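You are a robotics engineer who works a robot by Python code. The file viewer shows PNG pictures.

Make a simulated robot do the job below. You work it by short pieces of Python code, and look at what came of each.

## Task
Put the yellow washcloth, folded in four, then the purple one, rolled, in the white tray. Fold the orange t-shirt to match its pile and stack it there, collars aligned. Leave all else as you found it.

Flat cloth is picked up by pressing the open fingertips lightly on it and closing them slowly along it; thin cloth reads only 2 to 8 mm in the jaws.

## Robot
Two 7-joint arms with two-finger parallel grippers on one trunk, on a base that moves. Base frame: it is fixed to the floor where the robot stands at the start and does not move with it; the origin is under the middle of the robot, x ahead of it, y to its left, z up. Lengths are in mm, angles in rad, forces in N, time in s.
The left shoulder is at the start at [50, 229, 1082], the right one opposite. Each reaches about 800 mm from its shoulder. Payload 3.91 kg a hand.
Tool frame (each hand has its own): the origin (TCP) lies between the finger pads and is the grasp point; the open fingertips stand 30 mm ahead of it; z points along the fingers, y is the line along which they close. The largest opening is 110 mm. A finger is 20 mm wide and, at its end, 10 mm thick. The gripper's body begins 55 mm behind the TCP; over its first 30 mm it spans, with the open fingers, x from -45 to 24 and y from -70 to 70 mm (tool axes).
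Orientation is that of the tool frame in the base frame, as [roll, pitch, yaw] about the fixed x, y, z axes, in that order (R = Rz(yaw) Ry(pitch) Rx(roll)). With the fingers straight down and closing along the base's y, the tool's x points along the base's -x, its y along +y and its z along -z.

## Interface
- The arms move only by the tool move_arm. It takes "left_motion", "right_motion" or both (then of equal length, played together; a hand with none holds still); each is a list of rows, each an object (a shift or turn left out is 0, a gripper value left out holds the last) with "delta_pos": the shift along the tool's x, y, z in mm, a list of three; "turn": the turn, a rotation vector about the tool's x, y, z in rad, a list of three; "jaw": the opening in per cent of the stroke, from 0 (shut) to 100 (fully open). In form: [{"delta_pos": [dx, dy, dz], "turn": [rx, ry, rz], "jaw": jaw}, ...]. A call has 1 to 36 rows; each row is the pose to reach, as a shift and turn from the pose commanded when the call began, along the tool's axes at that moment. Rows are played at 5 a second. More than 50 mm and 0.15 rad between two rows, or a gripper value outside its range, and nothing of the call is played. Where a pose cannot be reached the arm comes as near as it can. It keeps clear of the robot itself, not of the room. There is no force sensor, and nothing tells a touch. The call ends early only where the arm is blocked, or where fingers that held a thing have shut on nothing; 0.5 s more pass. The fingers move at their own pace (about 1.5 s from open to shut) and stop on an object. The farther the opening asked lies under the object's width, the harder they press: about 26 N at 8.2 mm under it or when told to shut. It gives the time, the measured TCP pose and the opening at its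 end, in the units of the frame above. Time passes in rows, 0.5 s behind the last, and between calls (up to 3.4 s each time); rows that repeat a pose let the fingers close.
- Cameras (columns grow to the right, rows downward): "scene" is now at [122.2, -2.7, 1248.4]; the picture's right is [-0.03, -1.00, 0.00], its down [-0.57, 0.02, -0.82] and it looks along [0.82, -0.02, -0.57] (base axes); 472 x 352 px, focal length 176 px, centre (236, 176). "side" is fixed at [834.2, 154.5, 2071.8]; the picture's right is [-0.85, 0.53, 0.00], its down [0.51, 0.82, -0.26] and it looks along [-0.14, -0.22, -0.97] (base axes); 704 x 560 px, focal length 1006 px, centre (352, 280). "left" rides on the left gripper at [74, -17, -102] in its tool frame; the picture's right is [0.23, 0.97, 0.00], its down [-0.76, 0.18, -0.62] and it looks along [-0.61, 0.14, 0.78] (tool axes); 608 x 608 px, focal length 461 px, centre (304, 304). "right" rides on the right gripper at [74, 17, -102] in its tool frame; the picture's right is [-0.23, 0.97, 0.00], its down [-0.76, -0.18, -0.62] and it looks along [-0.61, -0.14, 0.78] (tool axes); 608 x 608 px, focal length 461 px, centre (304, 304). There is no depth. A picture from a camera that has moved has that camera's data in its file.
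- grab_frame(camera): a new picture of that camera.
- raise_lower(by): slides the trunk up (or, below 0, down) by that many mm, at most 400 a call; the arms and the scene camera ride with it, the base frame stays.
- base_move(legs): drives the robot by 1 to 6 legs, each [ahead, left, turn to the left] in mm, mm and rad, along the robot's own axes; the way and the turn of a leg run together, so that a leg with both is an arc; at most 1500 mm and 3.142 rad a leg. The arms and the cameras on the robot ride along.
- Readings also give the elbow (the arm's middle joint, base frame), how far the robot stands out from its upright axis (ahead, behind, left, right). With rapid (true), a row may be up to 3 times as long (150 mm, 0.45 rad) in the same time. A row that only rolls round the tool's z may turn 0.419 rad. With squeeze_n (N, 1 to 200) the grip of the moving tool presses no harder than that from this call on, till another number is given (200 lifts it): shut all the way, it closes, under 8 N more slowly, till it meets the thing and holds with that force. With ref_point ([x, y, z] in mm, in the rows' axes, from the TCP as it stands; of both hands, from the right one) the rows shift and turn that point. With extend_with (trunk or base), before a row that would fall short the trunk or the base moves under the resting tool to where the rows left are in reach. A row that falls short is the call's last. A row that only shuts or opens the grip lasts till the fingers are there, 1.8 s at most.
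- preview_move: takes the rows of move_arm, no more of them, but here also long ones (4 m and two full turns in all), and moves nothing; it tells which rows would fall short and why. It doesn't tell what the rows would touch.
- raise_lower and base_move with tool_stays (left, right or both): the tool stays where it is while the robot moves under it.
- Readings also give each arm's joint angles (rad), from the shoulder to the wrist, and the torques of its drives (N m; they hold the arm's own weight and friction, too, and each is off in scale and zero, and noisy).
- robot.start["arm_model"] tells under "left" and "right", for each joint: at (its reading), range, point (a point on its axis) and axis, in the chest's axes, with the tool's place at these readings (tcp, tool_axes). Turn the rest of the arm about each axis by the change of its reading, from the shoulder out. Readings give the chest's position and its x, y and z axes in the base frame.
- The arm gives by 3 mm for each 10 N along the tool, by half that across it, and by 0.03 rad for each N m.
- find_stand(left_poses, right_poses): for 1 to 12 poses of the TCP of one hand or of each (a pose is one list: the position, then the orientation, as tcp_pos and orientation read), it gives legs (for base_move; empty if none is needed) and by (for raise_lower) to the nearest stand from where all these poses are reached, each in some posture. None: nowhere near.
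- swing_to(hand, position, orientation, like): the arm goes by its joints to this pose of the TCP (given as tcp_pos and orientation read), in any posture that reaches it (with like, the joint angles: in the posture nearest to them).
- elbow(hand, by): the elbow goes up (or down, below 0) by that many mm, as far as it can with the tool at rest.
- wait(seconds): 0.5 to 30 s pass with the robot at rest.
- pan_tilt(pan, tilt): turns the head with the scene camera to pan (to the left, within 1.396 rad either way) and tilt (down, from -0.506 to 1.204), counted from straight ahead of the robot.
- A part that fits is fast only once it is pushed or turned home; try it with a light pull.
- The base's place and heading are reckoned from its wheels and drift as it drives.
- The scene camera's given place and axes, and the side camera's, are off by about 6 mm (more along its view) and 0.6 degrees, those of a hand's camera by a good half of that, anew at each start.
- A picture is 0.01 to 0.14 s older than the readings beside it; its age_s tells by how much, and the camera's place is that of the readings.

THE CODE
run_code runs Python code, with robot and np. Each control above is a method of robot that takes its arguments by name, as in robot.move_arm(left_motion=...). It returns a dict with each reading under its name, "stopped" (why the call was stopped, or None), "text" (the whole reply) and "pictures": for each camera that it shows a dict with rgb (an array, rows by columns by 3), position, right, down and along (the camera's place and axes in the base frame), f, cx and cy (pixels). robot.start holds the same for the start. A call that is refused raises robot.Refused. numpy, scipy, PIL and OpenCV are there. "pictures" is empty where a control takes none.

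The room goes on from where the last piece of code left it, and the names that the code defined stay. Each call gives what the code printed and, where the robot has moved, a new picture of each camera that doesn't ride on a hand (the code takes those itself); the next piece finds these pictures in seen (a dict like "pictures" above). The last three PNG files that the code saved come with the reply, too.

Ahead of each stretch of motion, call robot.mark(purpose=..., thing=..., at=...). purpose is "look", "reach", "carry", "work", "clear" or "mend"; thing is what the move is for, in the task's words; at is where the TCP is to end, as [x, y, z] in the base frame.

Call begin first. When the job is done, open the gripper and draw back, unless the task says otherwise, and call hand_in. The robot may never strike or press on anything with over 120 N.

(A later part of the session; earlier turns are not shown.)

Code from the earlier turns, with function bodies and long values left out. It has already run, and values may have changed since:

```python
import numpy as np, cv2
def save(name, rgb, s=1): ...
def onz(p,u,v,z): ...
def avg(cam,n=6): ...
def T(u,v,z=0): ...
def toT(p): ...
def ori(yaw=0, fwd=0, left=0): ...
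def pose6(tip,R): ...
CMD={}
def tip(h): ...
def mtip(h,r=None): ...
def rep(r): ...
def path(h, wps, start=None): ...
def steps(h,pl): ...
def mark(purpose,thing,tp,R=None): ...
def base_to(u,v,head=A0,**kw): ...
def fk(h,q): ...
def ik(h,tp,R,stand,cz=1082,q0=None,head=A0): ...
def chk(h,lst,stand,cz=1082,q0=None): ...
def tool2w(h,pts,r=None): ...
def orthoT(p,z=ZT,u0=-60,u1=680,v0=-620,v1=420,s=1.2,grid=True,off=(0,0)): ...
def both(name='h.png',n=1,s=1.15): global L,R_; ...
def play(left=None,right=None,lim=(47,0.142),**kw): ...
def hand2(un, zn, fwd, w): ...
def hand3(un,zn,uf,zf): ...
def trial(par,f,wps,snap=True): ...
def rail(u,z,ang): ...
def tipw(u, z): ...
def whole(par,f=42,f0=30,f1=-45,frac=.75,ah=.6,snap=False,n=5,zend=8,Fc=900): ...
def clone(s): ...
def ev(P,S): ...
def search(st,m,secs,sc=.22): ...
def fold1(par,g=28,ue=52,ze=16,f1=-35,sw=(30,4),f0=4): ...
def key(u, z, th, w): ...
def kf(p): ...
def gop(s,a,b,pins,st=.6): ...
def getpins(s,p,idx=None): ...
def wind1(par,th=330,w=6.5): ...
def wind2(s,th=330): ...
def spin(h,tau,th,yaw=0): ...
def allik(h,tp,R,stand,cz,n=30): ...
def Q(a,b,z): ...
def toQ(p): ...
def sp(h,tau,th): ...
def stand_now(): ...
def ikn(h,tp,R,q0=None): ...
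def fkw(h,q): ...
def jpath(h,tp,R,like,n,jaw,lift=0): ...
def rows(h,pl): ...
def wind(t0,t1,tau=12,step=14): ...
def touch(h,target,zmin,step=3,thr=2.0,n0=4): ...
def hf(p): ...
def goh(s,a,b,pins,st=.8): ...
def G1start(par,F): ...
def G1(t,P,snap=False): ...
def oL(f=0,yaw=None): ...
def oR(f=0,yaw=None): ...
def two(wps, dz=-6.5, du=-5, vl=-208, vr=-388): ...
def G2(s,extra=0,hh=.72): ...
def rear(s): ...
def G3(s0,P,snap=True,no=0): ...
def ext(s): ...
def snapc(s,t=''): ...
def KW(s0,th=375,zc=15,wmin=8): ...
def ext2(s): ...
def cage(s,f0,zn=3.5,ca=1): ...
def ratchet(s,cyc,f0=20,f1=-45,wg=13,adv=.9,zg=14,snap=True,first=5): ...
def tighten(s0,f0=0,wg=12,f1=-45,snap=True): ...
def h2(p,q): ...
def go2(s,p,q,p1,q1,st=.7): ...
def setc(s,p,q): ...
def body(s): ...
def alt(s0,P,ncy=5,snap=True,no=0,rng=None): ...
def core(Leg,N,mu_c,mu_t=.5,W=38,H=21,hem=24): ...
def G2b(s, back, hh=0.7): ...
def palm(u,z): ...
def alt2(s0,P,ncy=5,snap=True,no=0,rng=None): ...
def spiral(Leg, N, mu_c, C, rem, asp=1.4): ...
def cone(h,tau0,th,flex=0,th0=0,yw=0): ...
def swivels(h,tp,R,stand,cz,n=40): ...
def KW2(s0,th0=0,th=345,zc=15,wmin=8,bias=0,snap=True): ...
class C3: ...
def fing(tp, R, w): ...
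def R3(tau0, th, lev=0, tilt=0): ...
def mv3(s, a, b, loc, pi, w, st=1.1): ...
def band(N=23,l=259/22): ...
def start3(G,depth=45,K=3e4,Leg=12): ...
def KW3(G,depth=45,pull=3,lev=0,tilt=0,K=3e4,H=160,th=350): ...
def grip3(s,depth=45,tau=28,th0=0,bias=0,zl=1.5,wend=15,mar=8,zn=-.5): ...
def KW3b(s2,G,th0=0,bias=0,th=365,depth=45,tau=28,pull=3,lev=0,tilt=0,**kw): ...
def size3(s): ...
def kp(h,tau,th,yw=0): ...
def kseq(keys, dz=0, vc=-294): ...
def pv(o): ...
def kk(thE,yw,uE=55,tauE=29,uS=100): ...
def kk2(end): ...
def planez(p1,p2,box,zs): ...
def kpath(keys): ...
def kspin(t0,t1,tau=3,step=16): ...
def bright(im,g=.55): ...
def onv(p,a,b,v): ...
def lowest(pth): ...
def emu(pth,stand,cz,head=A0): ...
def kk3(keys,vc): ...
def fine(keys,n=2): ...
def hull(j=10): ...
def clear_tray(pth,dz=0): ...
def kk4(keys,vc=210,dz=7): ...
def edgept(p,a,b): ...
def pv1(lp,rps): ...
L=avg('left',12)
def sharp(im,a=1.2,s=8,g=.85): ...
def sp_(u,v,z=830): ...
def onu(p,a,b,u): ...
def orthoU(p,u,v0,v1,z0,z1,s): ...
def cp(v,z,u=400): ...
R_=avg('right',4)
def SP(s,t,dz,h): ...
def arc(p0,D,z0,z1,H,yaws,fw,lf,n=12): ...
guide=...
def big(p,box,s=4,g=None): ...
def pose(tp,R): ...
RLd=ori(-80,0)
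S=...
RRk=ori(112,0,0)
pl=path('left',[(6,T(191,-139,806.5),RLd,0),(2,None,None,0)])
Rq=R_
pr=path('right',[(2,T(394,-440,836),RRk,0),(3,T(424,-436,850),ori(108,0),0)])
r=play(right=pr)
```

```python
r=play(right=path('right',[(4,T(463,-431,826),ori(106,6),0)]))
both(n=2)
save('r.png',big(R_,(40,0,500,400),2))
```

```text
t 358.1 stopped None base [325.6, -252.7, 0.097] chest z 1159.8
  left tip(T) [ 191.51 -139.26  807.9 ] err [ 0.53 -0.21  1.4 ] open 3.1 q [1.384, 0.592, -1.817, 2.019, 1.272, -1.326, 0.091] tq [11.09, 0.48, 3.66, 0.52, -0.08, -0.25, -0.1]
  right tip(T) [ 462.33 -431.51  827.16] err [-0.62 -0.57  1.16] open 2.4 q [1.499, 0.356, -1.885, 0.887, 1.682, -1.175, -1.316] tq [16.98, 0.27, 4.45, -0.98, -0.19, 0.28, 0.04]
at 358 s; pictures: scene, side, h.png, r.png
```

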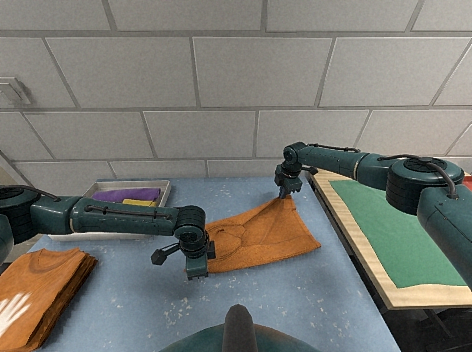

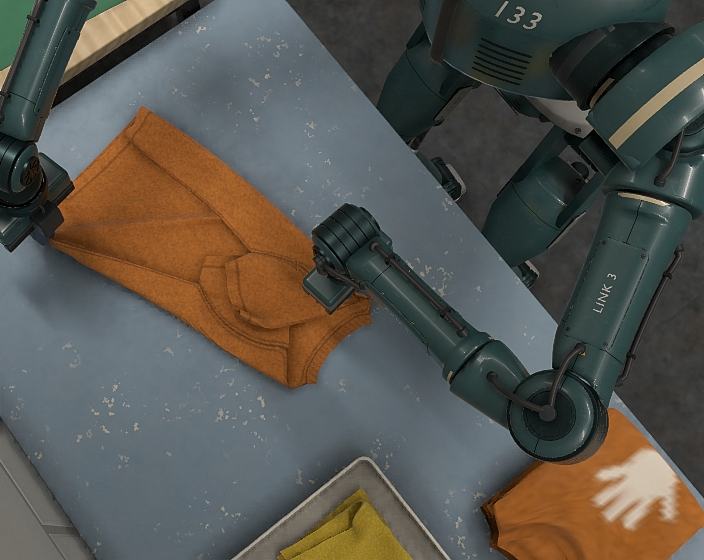

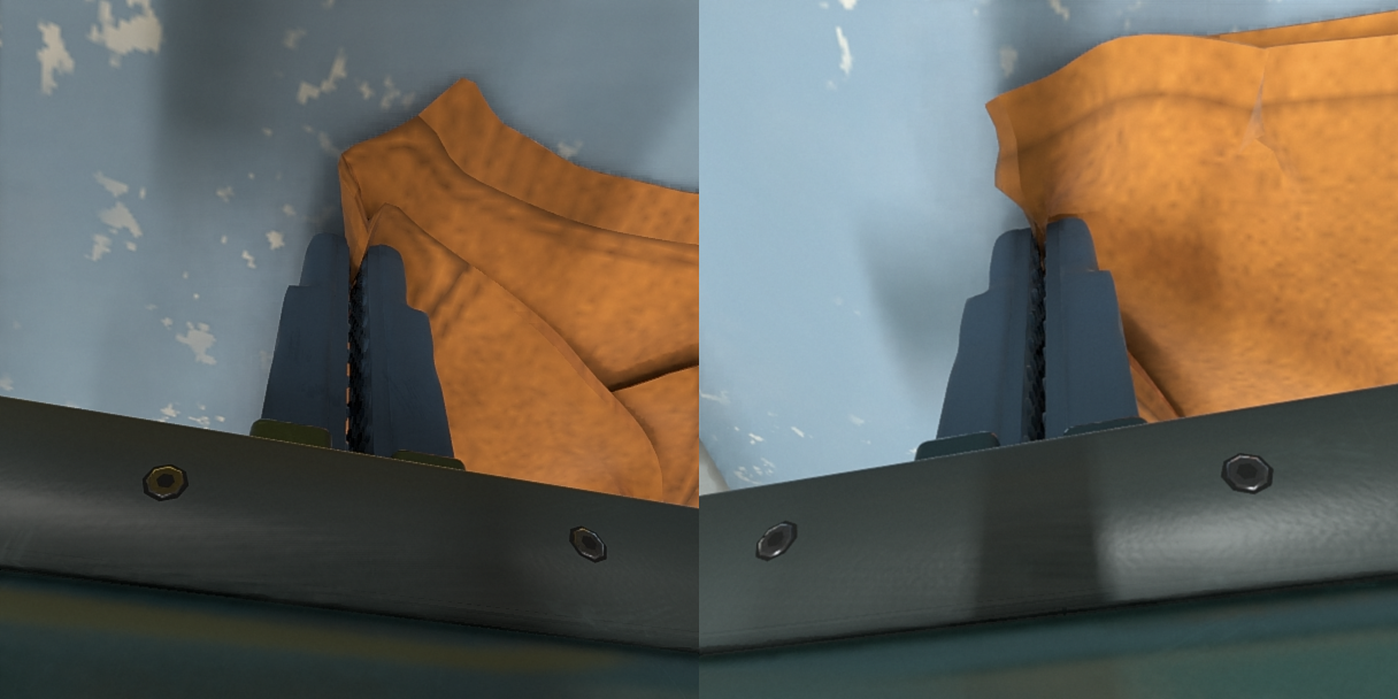

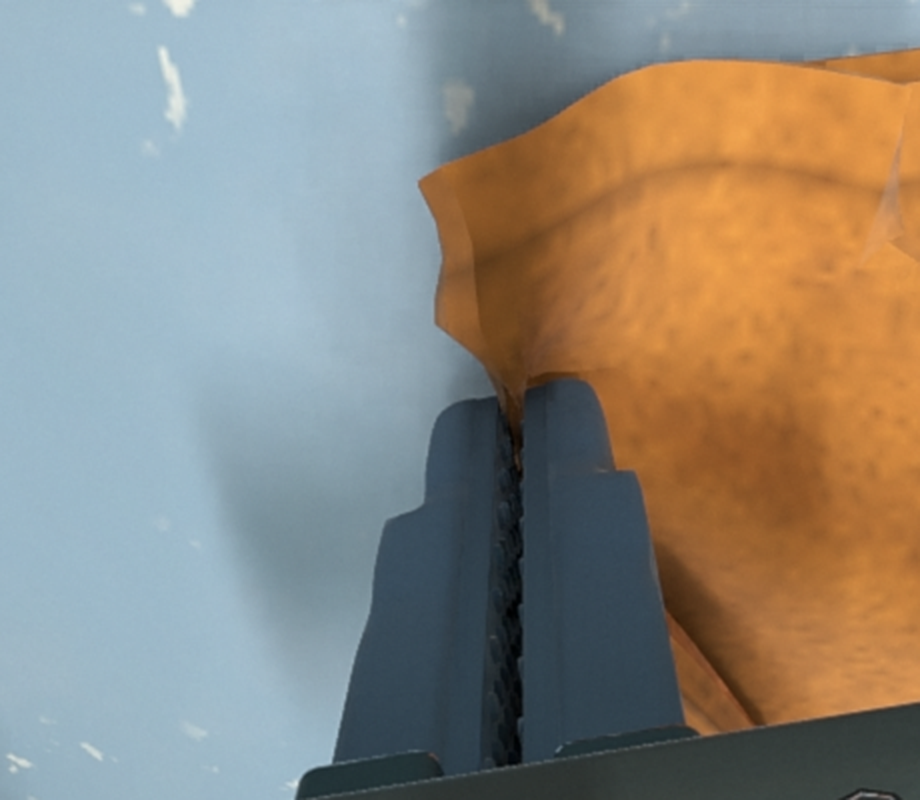

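```python
S=avg('side',4);save('o.png',guide(S))
```

```text
at 358 s; pictures: o.png
```

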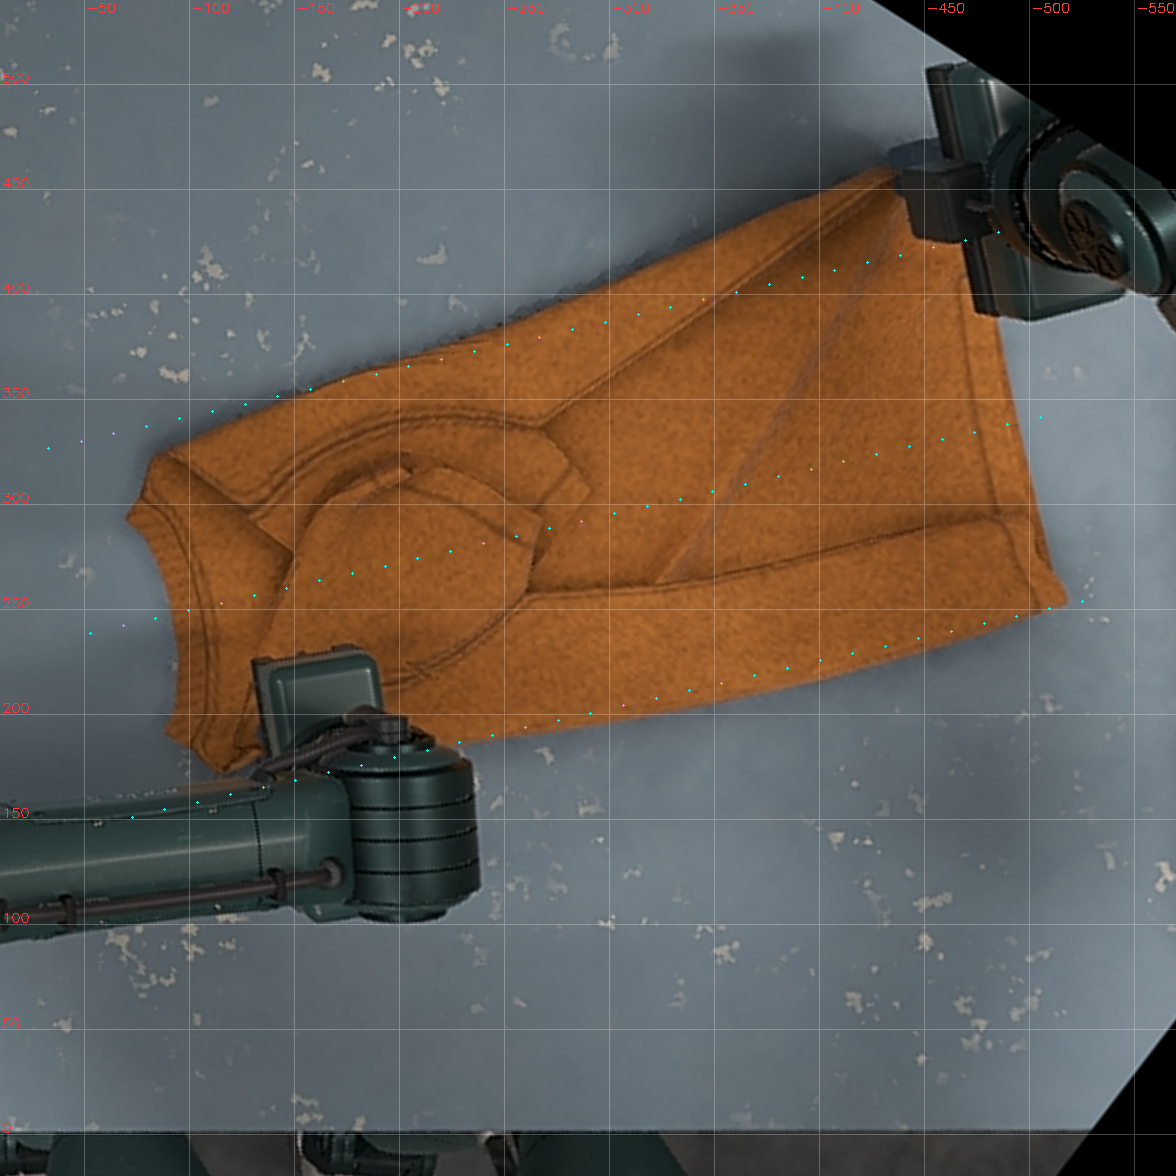

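```python
r=play(right=path('right',[(2,T(442,-431,842),ori(107,8),0),(2,T(414,-431,842),ori(108,12),0),(4,T(382,-436,815),ori(110,20,3),0)]))
both(n=2)
S=avg('side',4);save('o.png',guide(S))
```

```text
t 360.3 stopped None base [325.6, -252.7, 0.097] chest z 1159.0
  left tip(T) [ 191.51 -139.26  807.9 ] err [ 0.53 -0.21  1.4 ] open 3.1 q [1.388, 0.592, -1.817, 2.021, 1.276, -1.328, 0.091] tq [10.74, 0.78, 3.35, 0.36, -0.1, -0.2, -0.1]
  right tip(T) [ 380.88 -435.84  815.61] err [-1.13  0.05  0.61] open 2.4 q [1.583, 0.709, -2.028, 1.646, 1.232, -0.892, -0.82] tq [13.78, -0.21, 6.3, -0.72, -0.12, 0.24, -0.07]
at 360 s; pictures: scene, side, h.png, o.png
```

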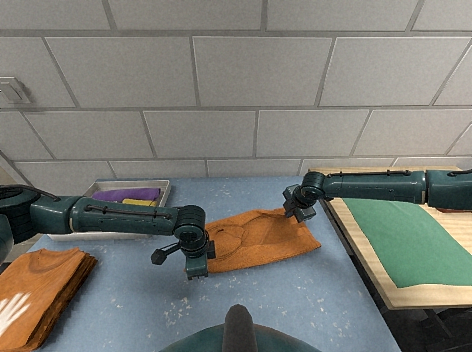

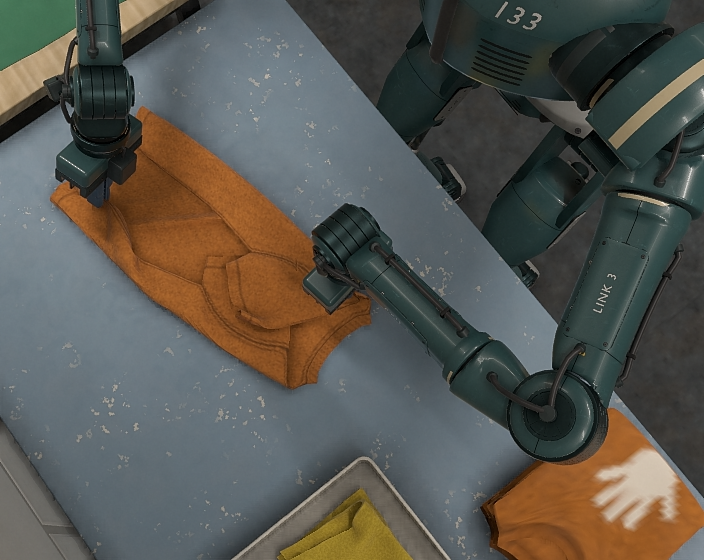

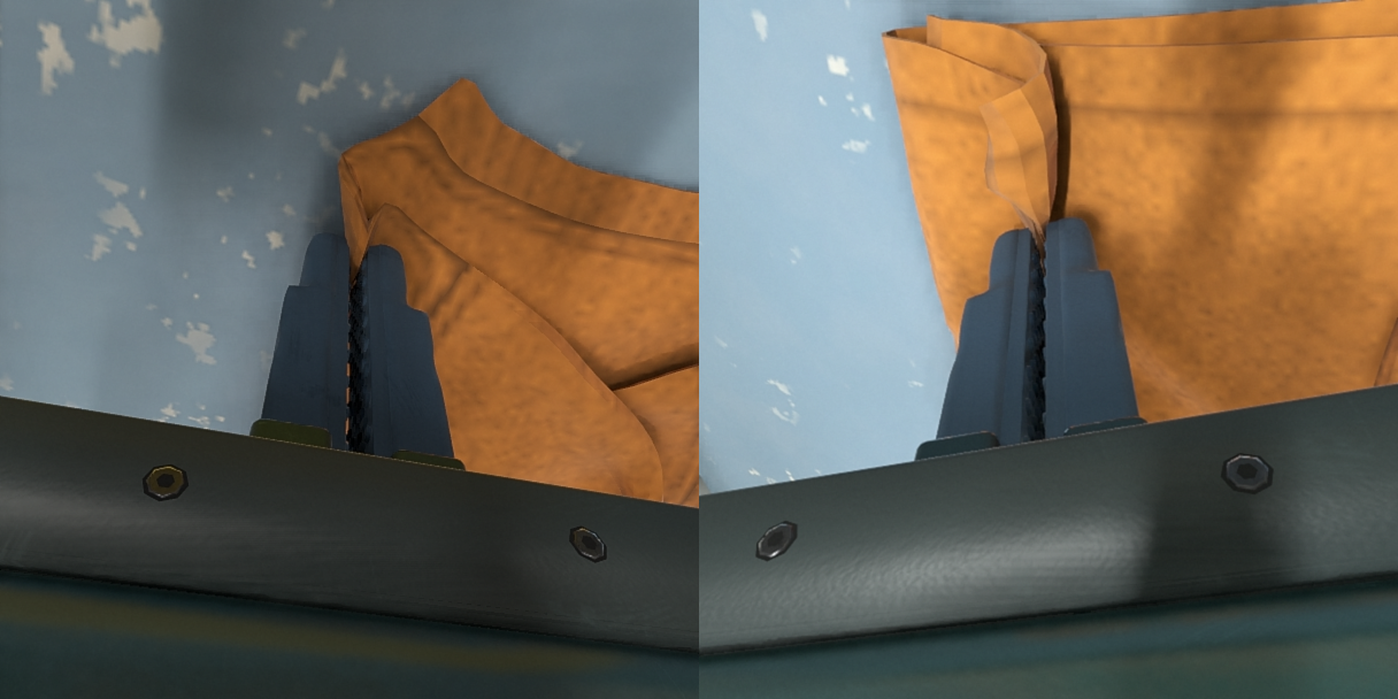

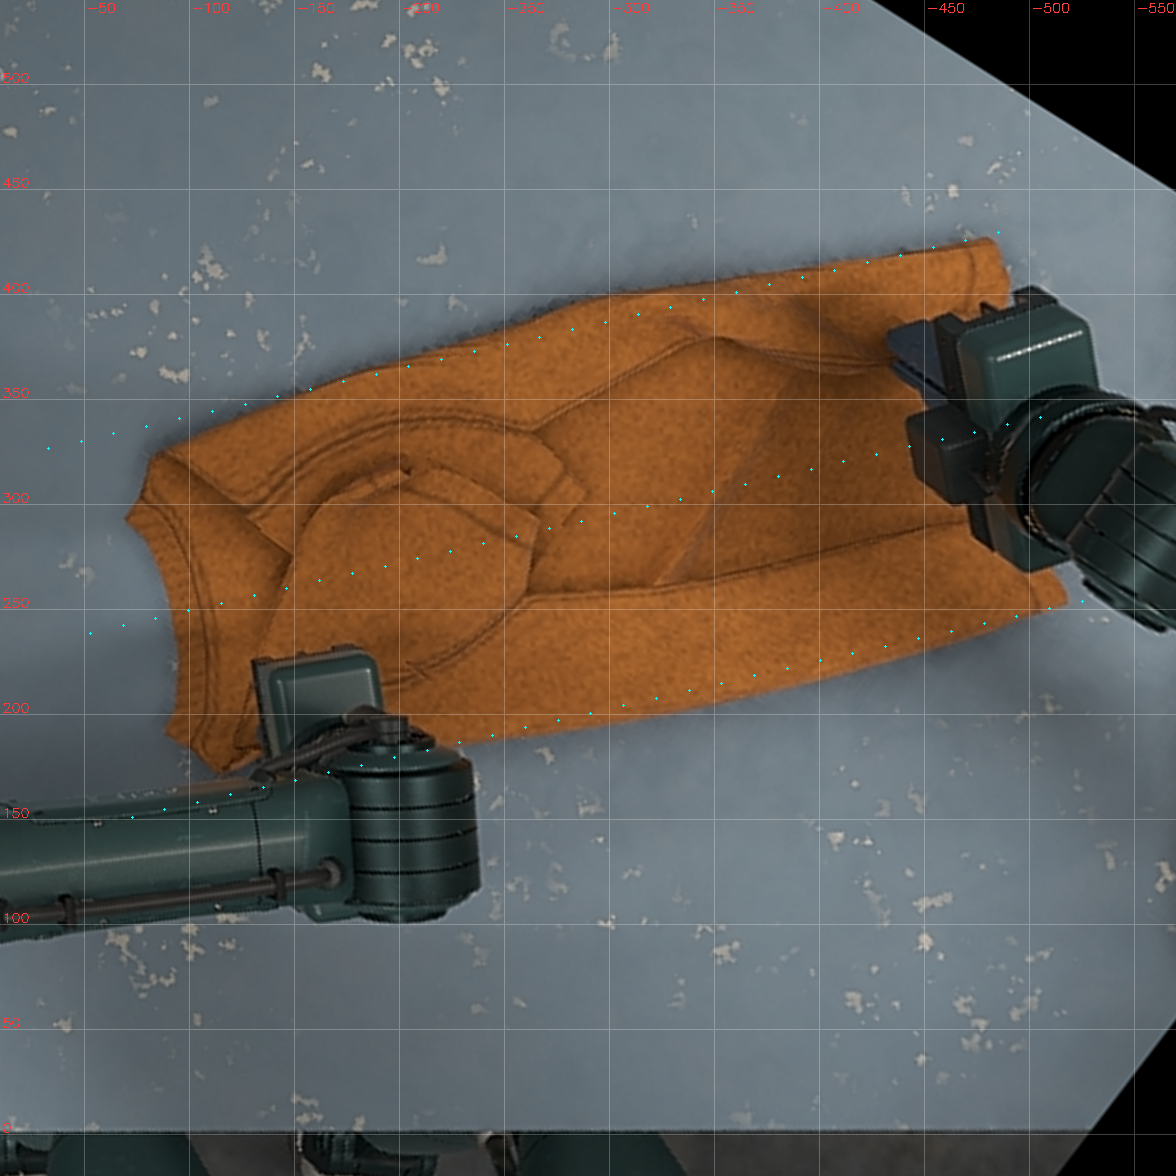

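```python
Rr=CMD['right'][1]
l0=toT(tip('left'))[:2];dd=np.array([-100,105.])
pr=path('right',[(2,T(383,-443,814),Rr,0),(3,T(367,-449,814),Rr,24),(2,T(350,-456,855),ori(100,14,2),28),(8,T(215,-425,872),ori(30,0,0),32)])
r=play(right=pr[:7],quiet=True)
pl=path('left',[(1,T(*(l0+0.04*dd),812),RLd,0),(8,T(*(l0+dd),812),RLd,0)])
pr=path('right',[(9,T(205,-420,872),ori(25,0,0),32)])
r=play(left=pl,right=pr,preview=True)
if 'every row' in r['text']:
    mark('work',"orange t-shirt",pl[-1][0],RLd)
    r=play(left=pl,right=pr)
    both(n=2)
    S=avg('side',4);save('o.png',guide(S,c=(243+dd[0],-74+dd[1]),u0=-20,u1=400,v0=-470,v1=90))
```

```text
{'left': (np.float64(13.2), 0), 'right': (np.float64(8.1), 0.074)} 18
every row is in reach
t 366.3 stopped None base [325.6, -252.7, 0.097] chest z 1159.4
  left tip(T) [ 91.43 -33.86 812.7 ] err [0.42 0.19 0.7 ] open 3.1 q [1.379, 1.049, -1.957, 2.454, 1.068, -1.309, 0.098] tq [7.84, 0.83, 3.02, 1.64, 0.14, -0.22, -0.1]
  right tip(T) [ 204.43 -420.02  872.1 ] err [-0.56 -0.08  0.1 ] open 31.4 q [1.686, 0.862, -1.943, 2.133, 1.48, -1.288, 0.831] tq [10.85, 0.34, 5.78, 0.21, 0.06, 0.08, -0.05]
at 366 s; pictures: scene, side, h.png, o.png
```

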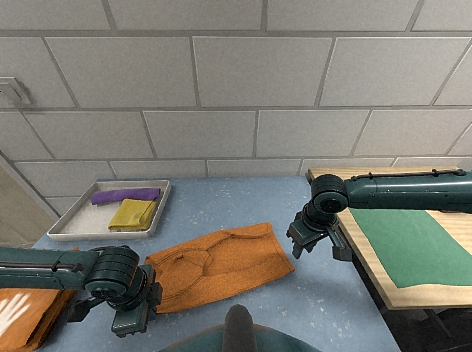

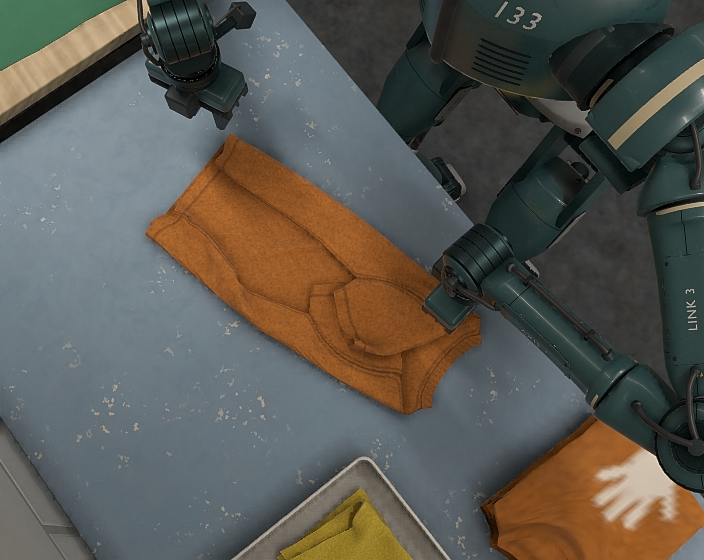

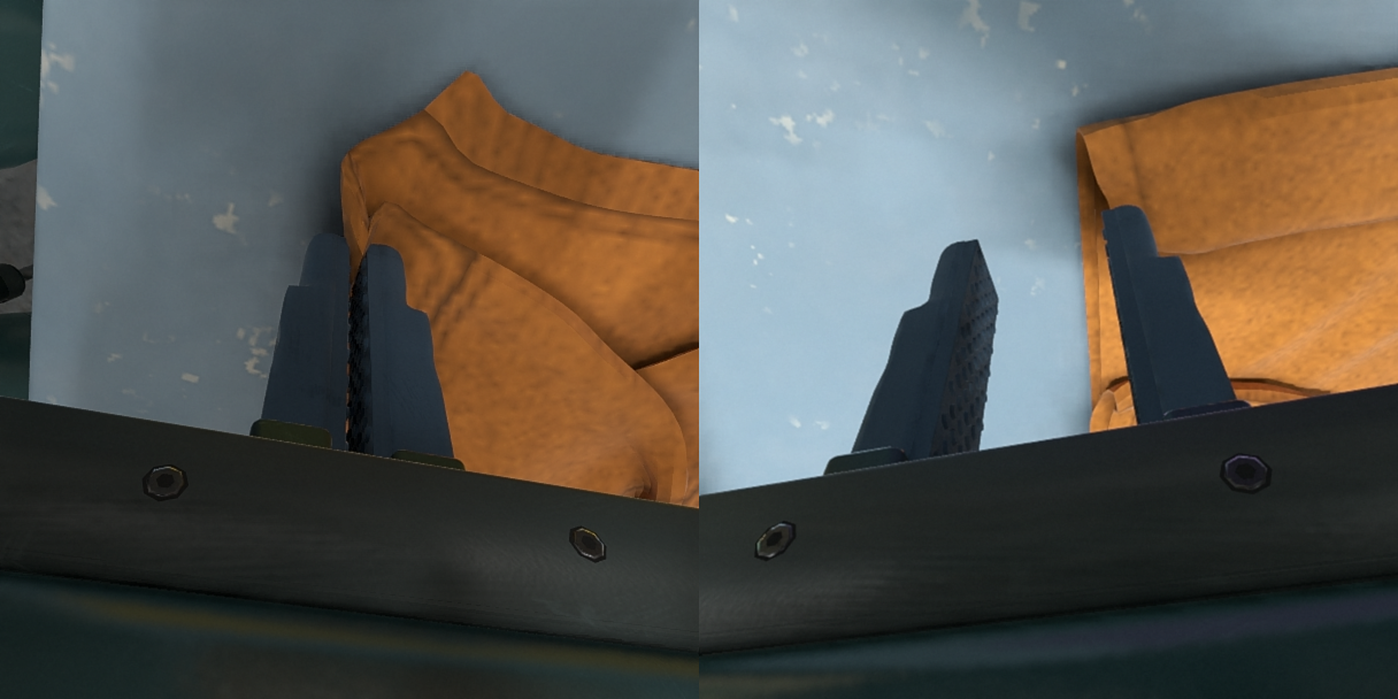

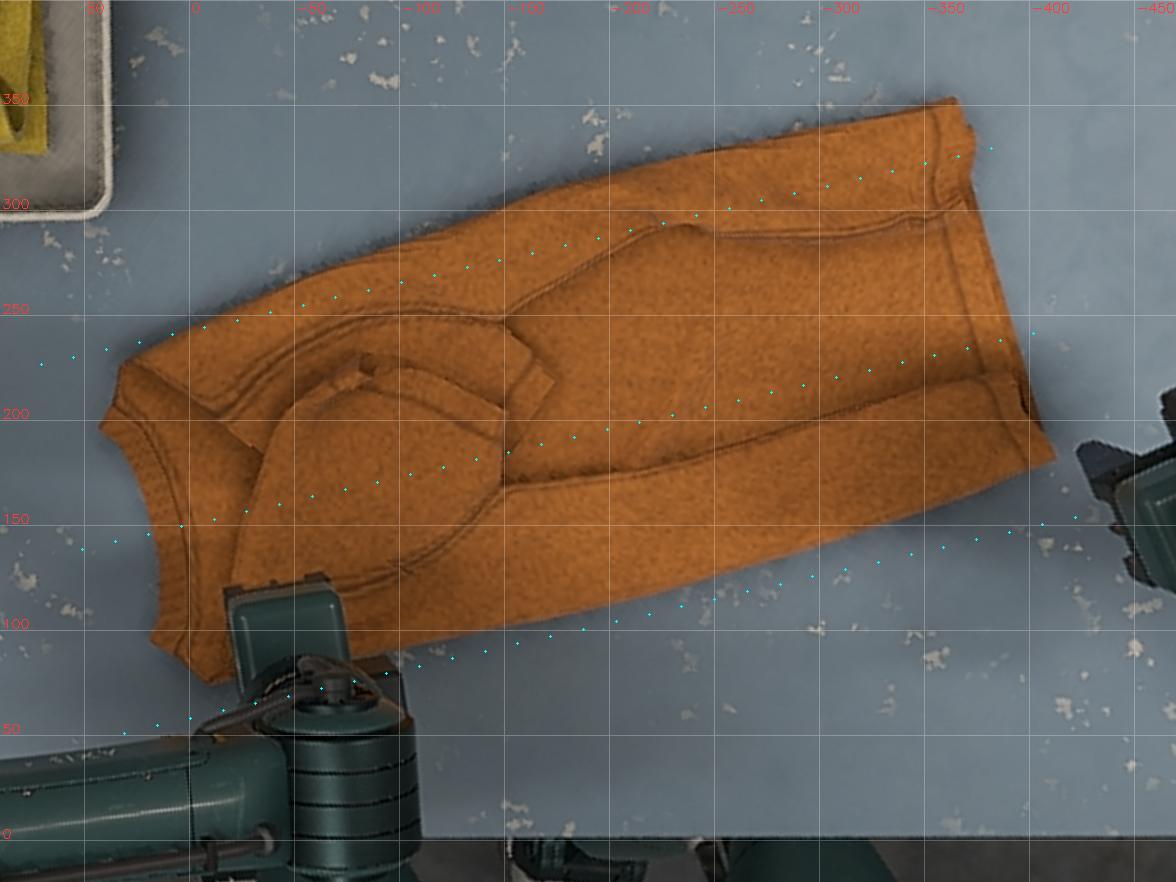

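```python
l1=toT(tip('left'))[:2]
RLp=ori(-60,0)
pl=path('left',[(3,T(*(l1+[-7,-1]),812),RLd,22),(2,T(*(l1+[0,0]),848),RLd,22),(5,T(215,-21,846),RLp,0),(3,T(224,-21,808.5),RLp,0)])
r=play(left=pl,preview=True)
if 'every row' in r['text']:
    mark('mend',"orange t-shirt, far flap",pl[-1][0],RLp)
    r=play(left=pl)
    both(n=2)
    S=avg('side',4);save('o.png',guide(S,c=(146.5,30.5),ang=16,u0=-20,u1=400,v0=-470,v1=90))
```

```text
{'left': (np.float64(34.4), 0.07)} 13
every row is in reach
t 369.7 stopped None base [325.6, -252.7, 0.097] chest z 1159.9
  left tip(T) [224.08 -20.82 809.1 ] err [0.06 0.19 0.6 ] open 0.0 q [1.435, 0.922, -1.852, 1.998, 1.325, -1.255, 0.084] tq [10.63, 1.13, 4.37, -0.05, -0.13, 0.04, -0.16]
  right tip(T) [ 204.71 -420.25  872.  ] err [-0.26 -0.28  0.  ] open 31.4 q [1.684, 0.86, -1.943, 2.131, 1.478, -1.288, 0.827] tq [10.37, -0.71, 5.5, 0.15, 0.05, 0.09, -0.03]
at 370 s; pictures: scene, side, h.png, o.png
```

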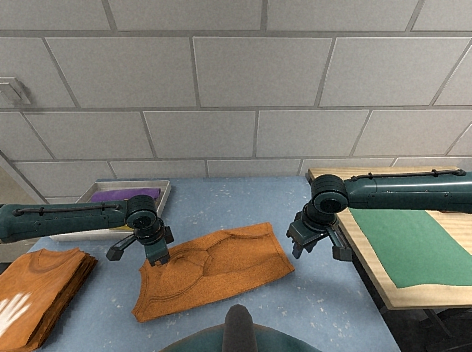

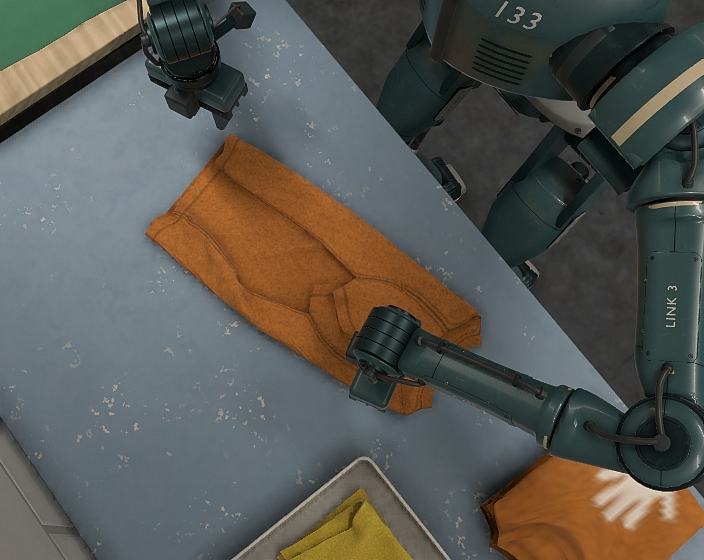

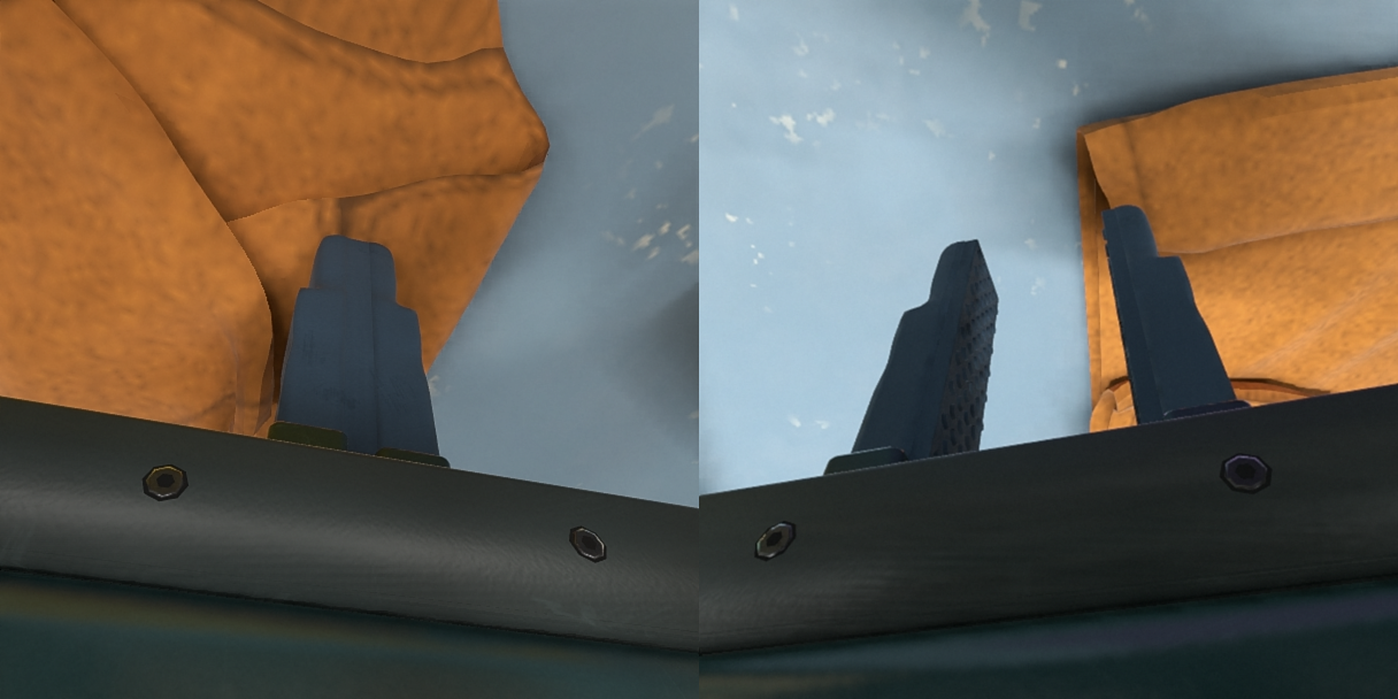

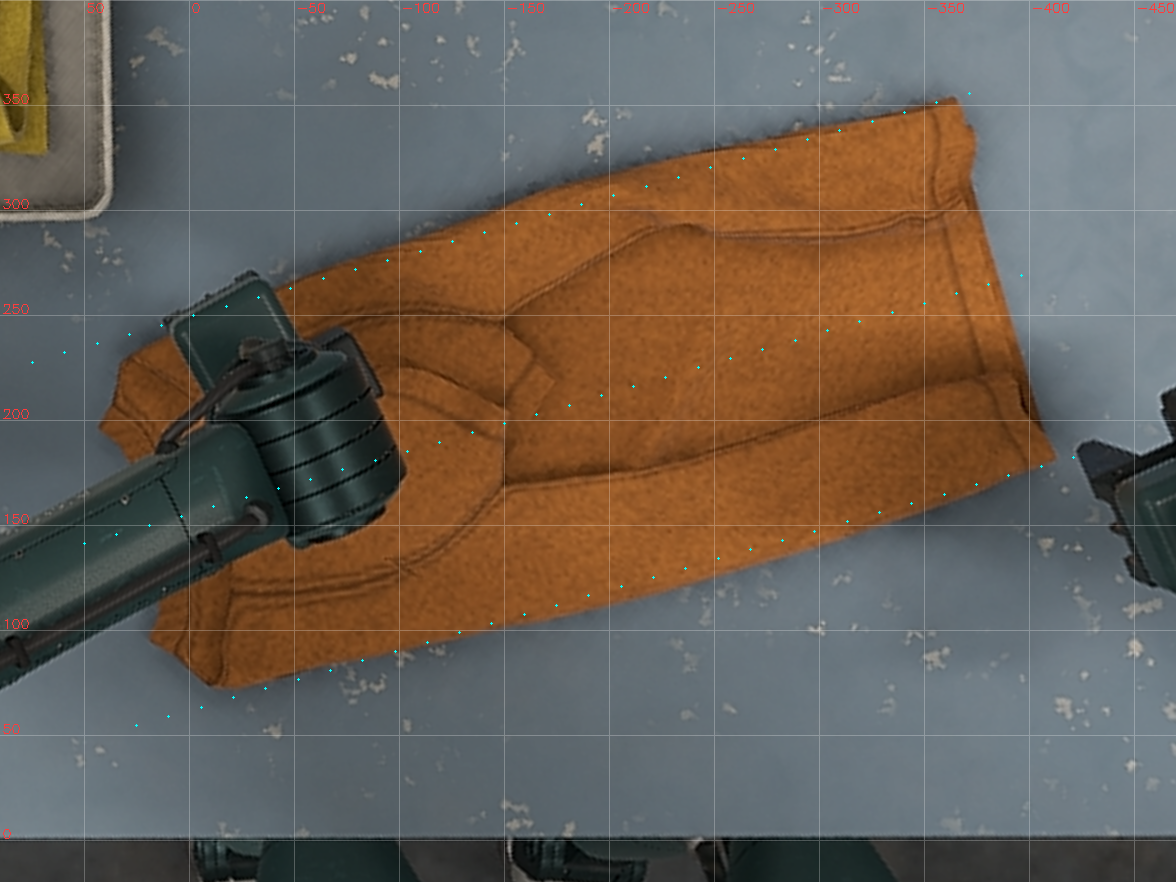

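```python
r=play(left=path('left',[(1,T(224,-21,807.5),RLp,0),(5,T(229,-2,807.5),ori(-75,0),0)]))
both(n=2)
S=avg('side',4);save('o.png',guide(S,c=(146.5,30.5),ang=16,u0=-20,u1=400,v0=-470,v1=90))
```

```text
t 371.2 stopped None base [325.6, -252.7, 0.097] chest z 1159.8
  left tip(T) [228.76  -3.23 808.6 ] err [-0.12 -1.25  1.1 ] open 0.0 q [1.443, 0.965, -1.861, 1.983, 1.335, -1.236, -0.236] tq [10.61, 1.41, 3.73, 0.24, -0.03, -0.24, -0.15]
  right tip(T) [ 204.71 -420.25  872.1 ] err [-0.26 -0.28  0.1 ] open 31.4 q [1.684, 0.86, -1.943, 2.131, 1.478, -1.288, 0.827] tq [10.99, -0.26, 5.39, 0.5, 0.07, 0.09, -0.02]
at 371 s; pictures: scene, side, h.png, o.png
```

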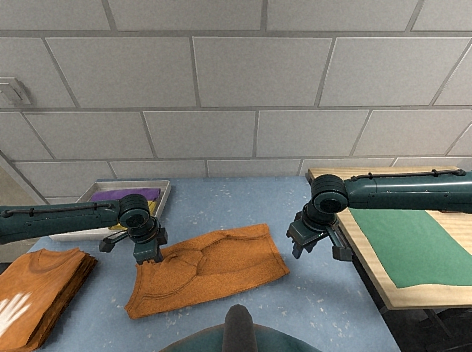

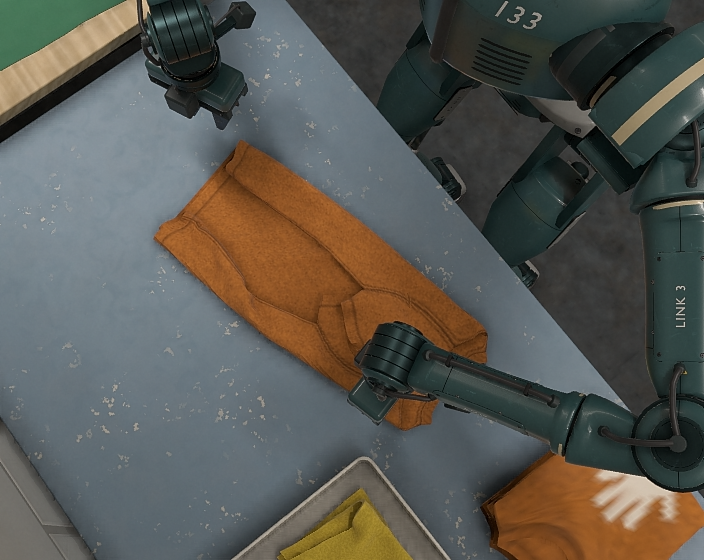

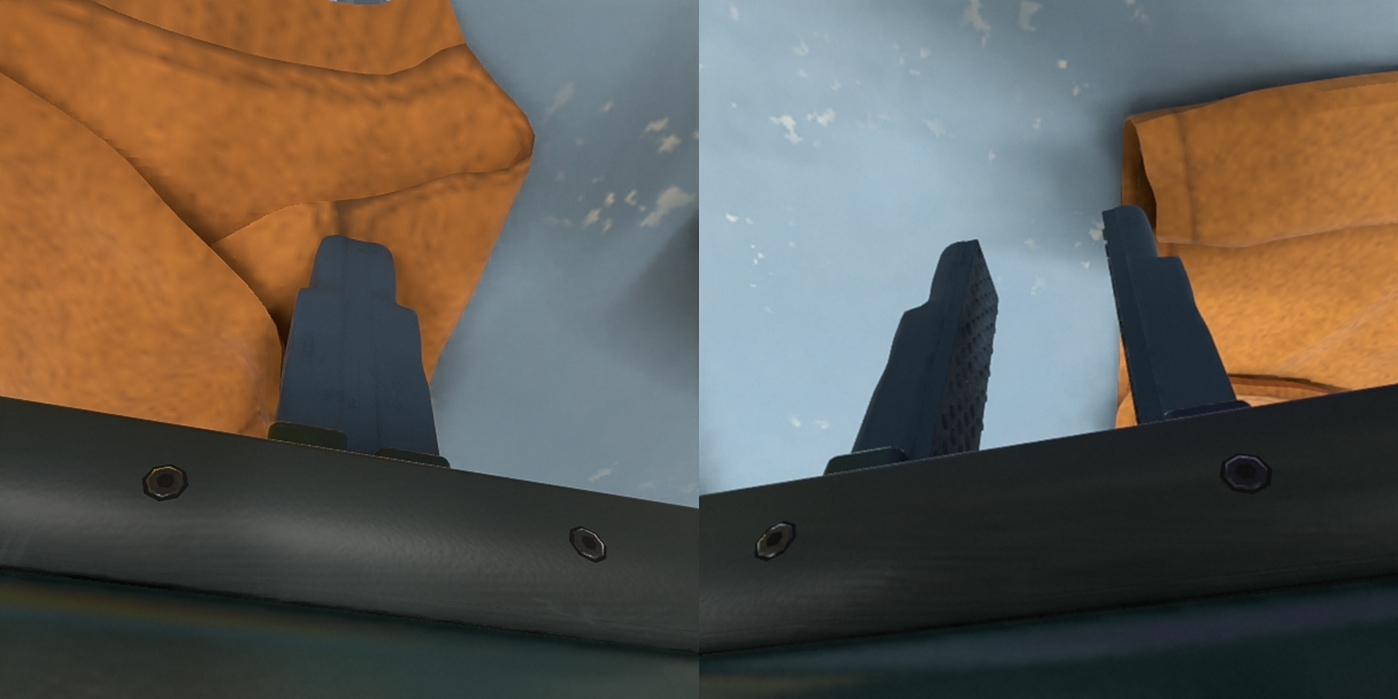

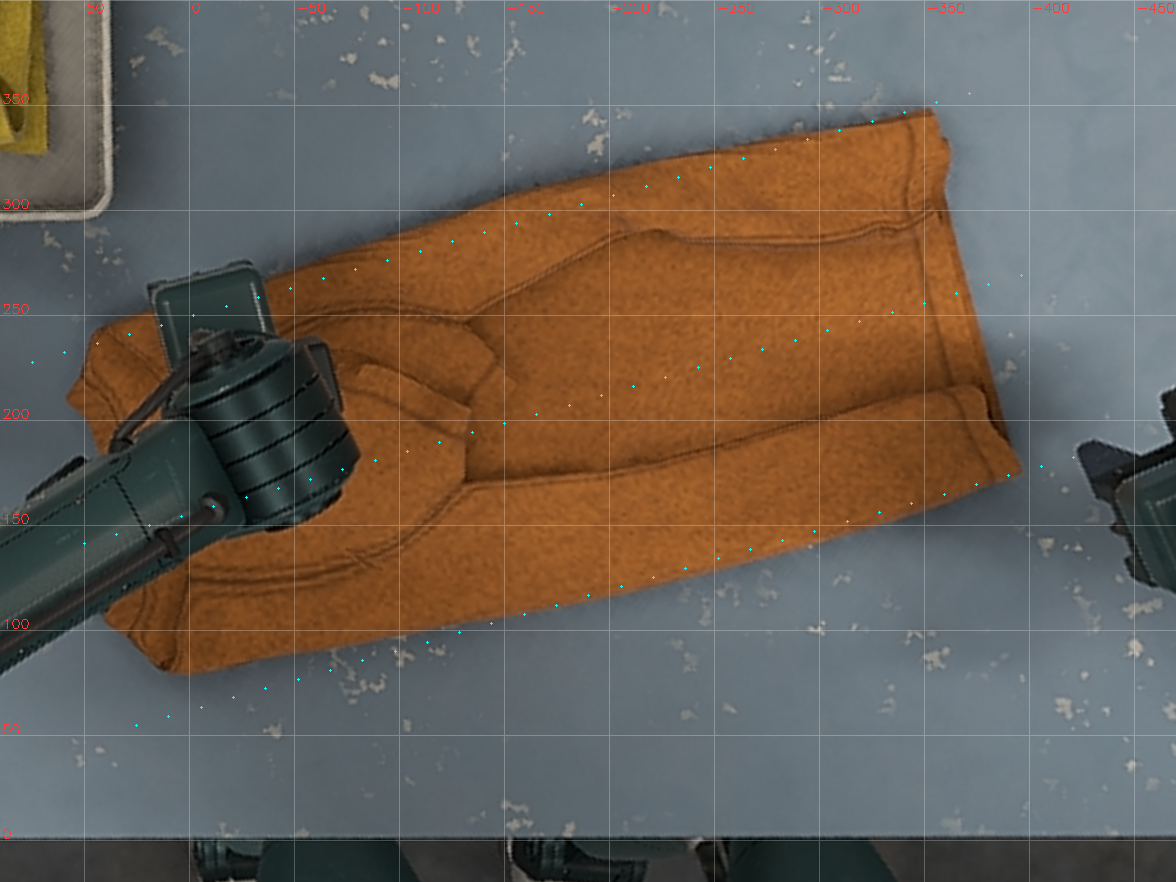

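```python
RLw=ori(-65,0)
pl=path('left',[(2,T(232,-10,842),ori(-74),8),(5,T(295,-186,848),RLw,27),(3,T(295,-189,809),RLw,27)])
r=play(left=pl,preview=True)
if 'every row' in r['text']:
    mark('mend',"orange t-shirt, far flap",pl[-1][0],RLw)
    r=play(left=pl)
    both(n=2)
```

```text
{'left': (np.float64(46.4), 0.031)} 11
every row is in reach
t 374.0 stopped None base [325.6, -252.7, 0.097] chest z 1159.0
  left tip(T) [ 295.2  -188.73  809.8 ] err [0.17 0.29 0.8 ] open 26.9 q [1.415, 0.34, -1.773, 1.534, 1.428, -1.318, 0.096] tq [14.97, 0.61, 5.04, 0.33, -0.09, -0.03, -0.07]
  right tip(T) [ 204.81 -420.26  872.1 ] err [-0.16 -0.28  0.1 ] open 31.4 q [1.686, 0.862, -1.943, 2.131, 1.482, -1.29, 0.827] tq [10.65, -0.28, 5.73, 0.2, -0.01, 0.13, 0.01]
at 374 s; pictures: scene, side, h.png
```

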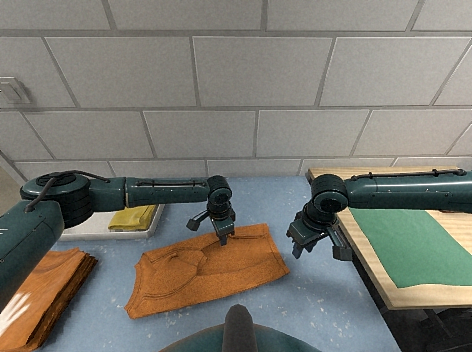

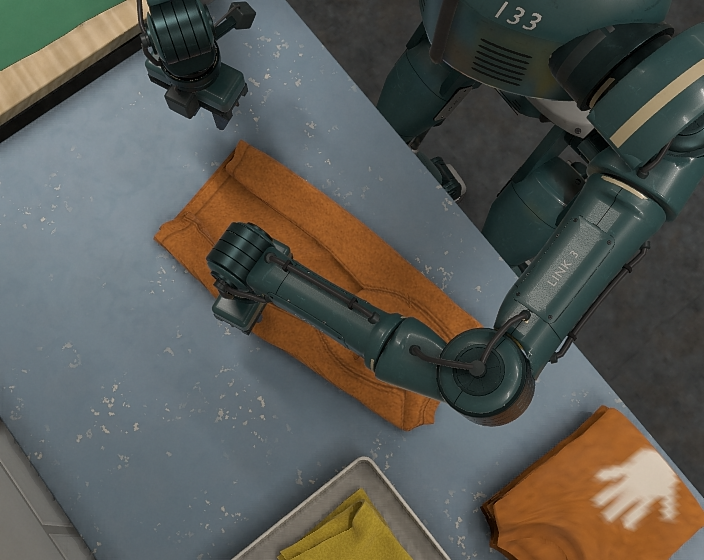

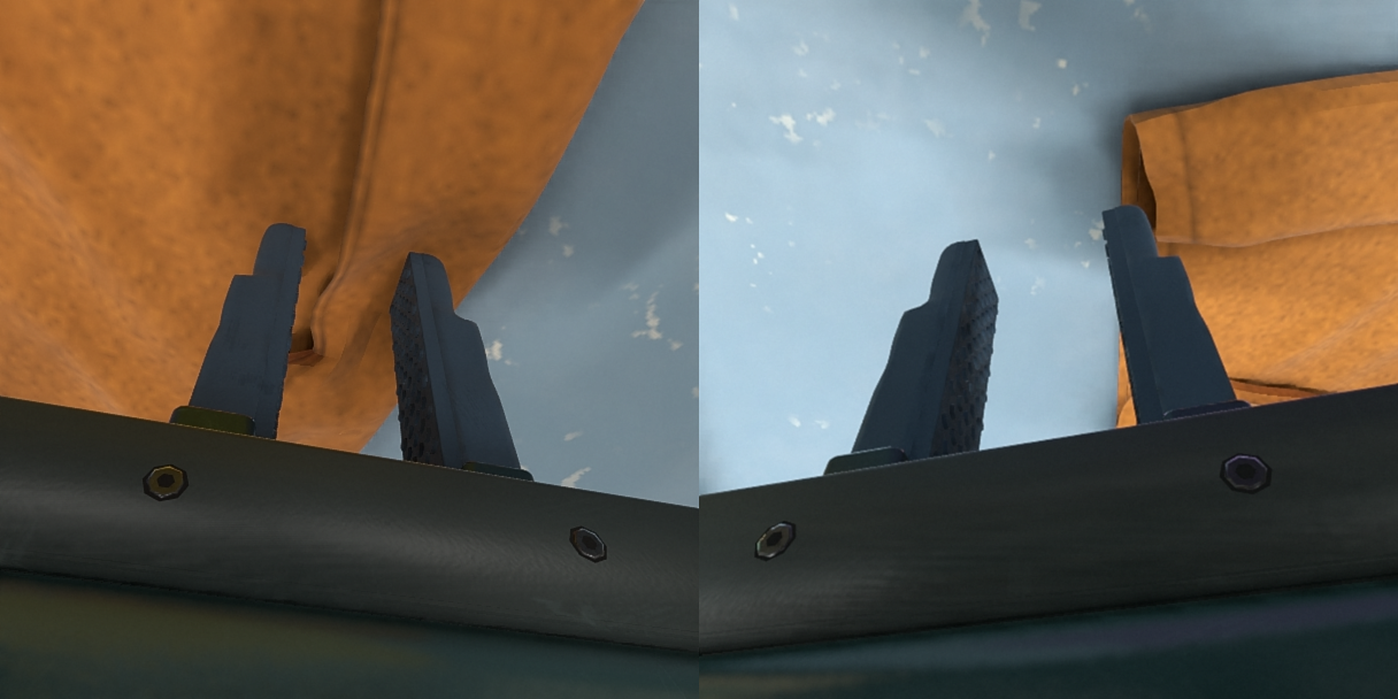

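```python
pl=path('left',[(5,T(303,-185,808.5),RLw,0),(2,None,None,0)])
r=play(left=pl,quiet=True);print(r['left_opening'])
r=play(left=path('left',[(1,T(301,-185,814),RLw,0),(4,T(279,-188,815),ori(-73,6),0)]))
both(n=2)
S=avg('side',4);save('o.png',guide(S,c=(158,48),ang=14,u0=-20,u1=400,v0=-470,v1=90))
```

```text
2.5
t 377.3 stopped None base [325.6, -252.7, 0.097] chest z 1160.1
  left tip(T) [ 279.23 -188.13  815.17] err [ 0.24 -0.1   0.17] open 2.5 q [1.447, 0.384, -1.82, 1.707, 1.306, -1.271, 0.12] tq [14.4, 0.79, 5.14, 0.14, -0.08, -0.04, -0.17]
  right tip(T) [ 204.81 -420.26  872.  ] err [-0.16 -0.28  0.  ] open 31.4 q [1.684, 0.86, -1.943, 2.131, 1.478, -1.288, 0.827] tq [10.94, -0.87, 5.56, 0.08, 0.09, 0.09, -0.04]
at 377 s; pictures: scene, side, h.png, o.png
```

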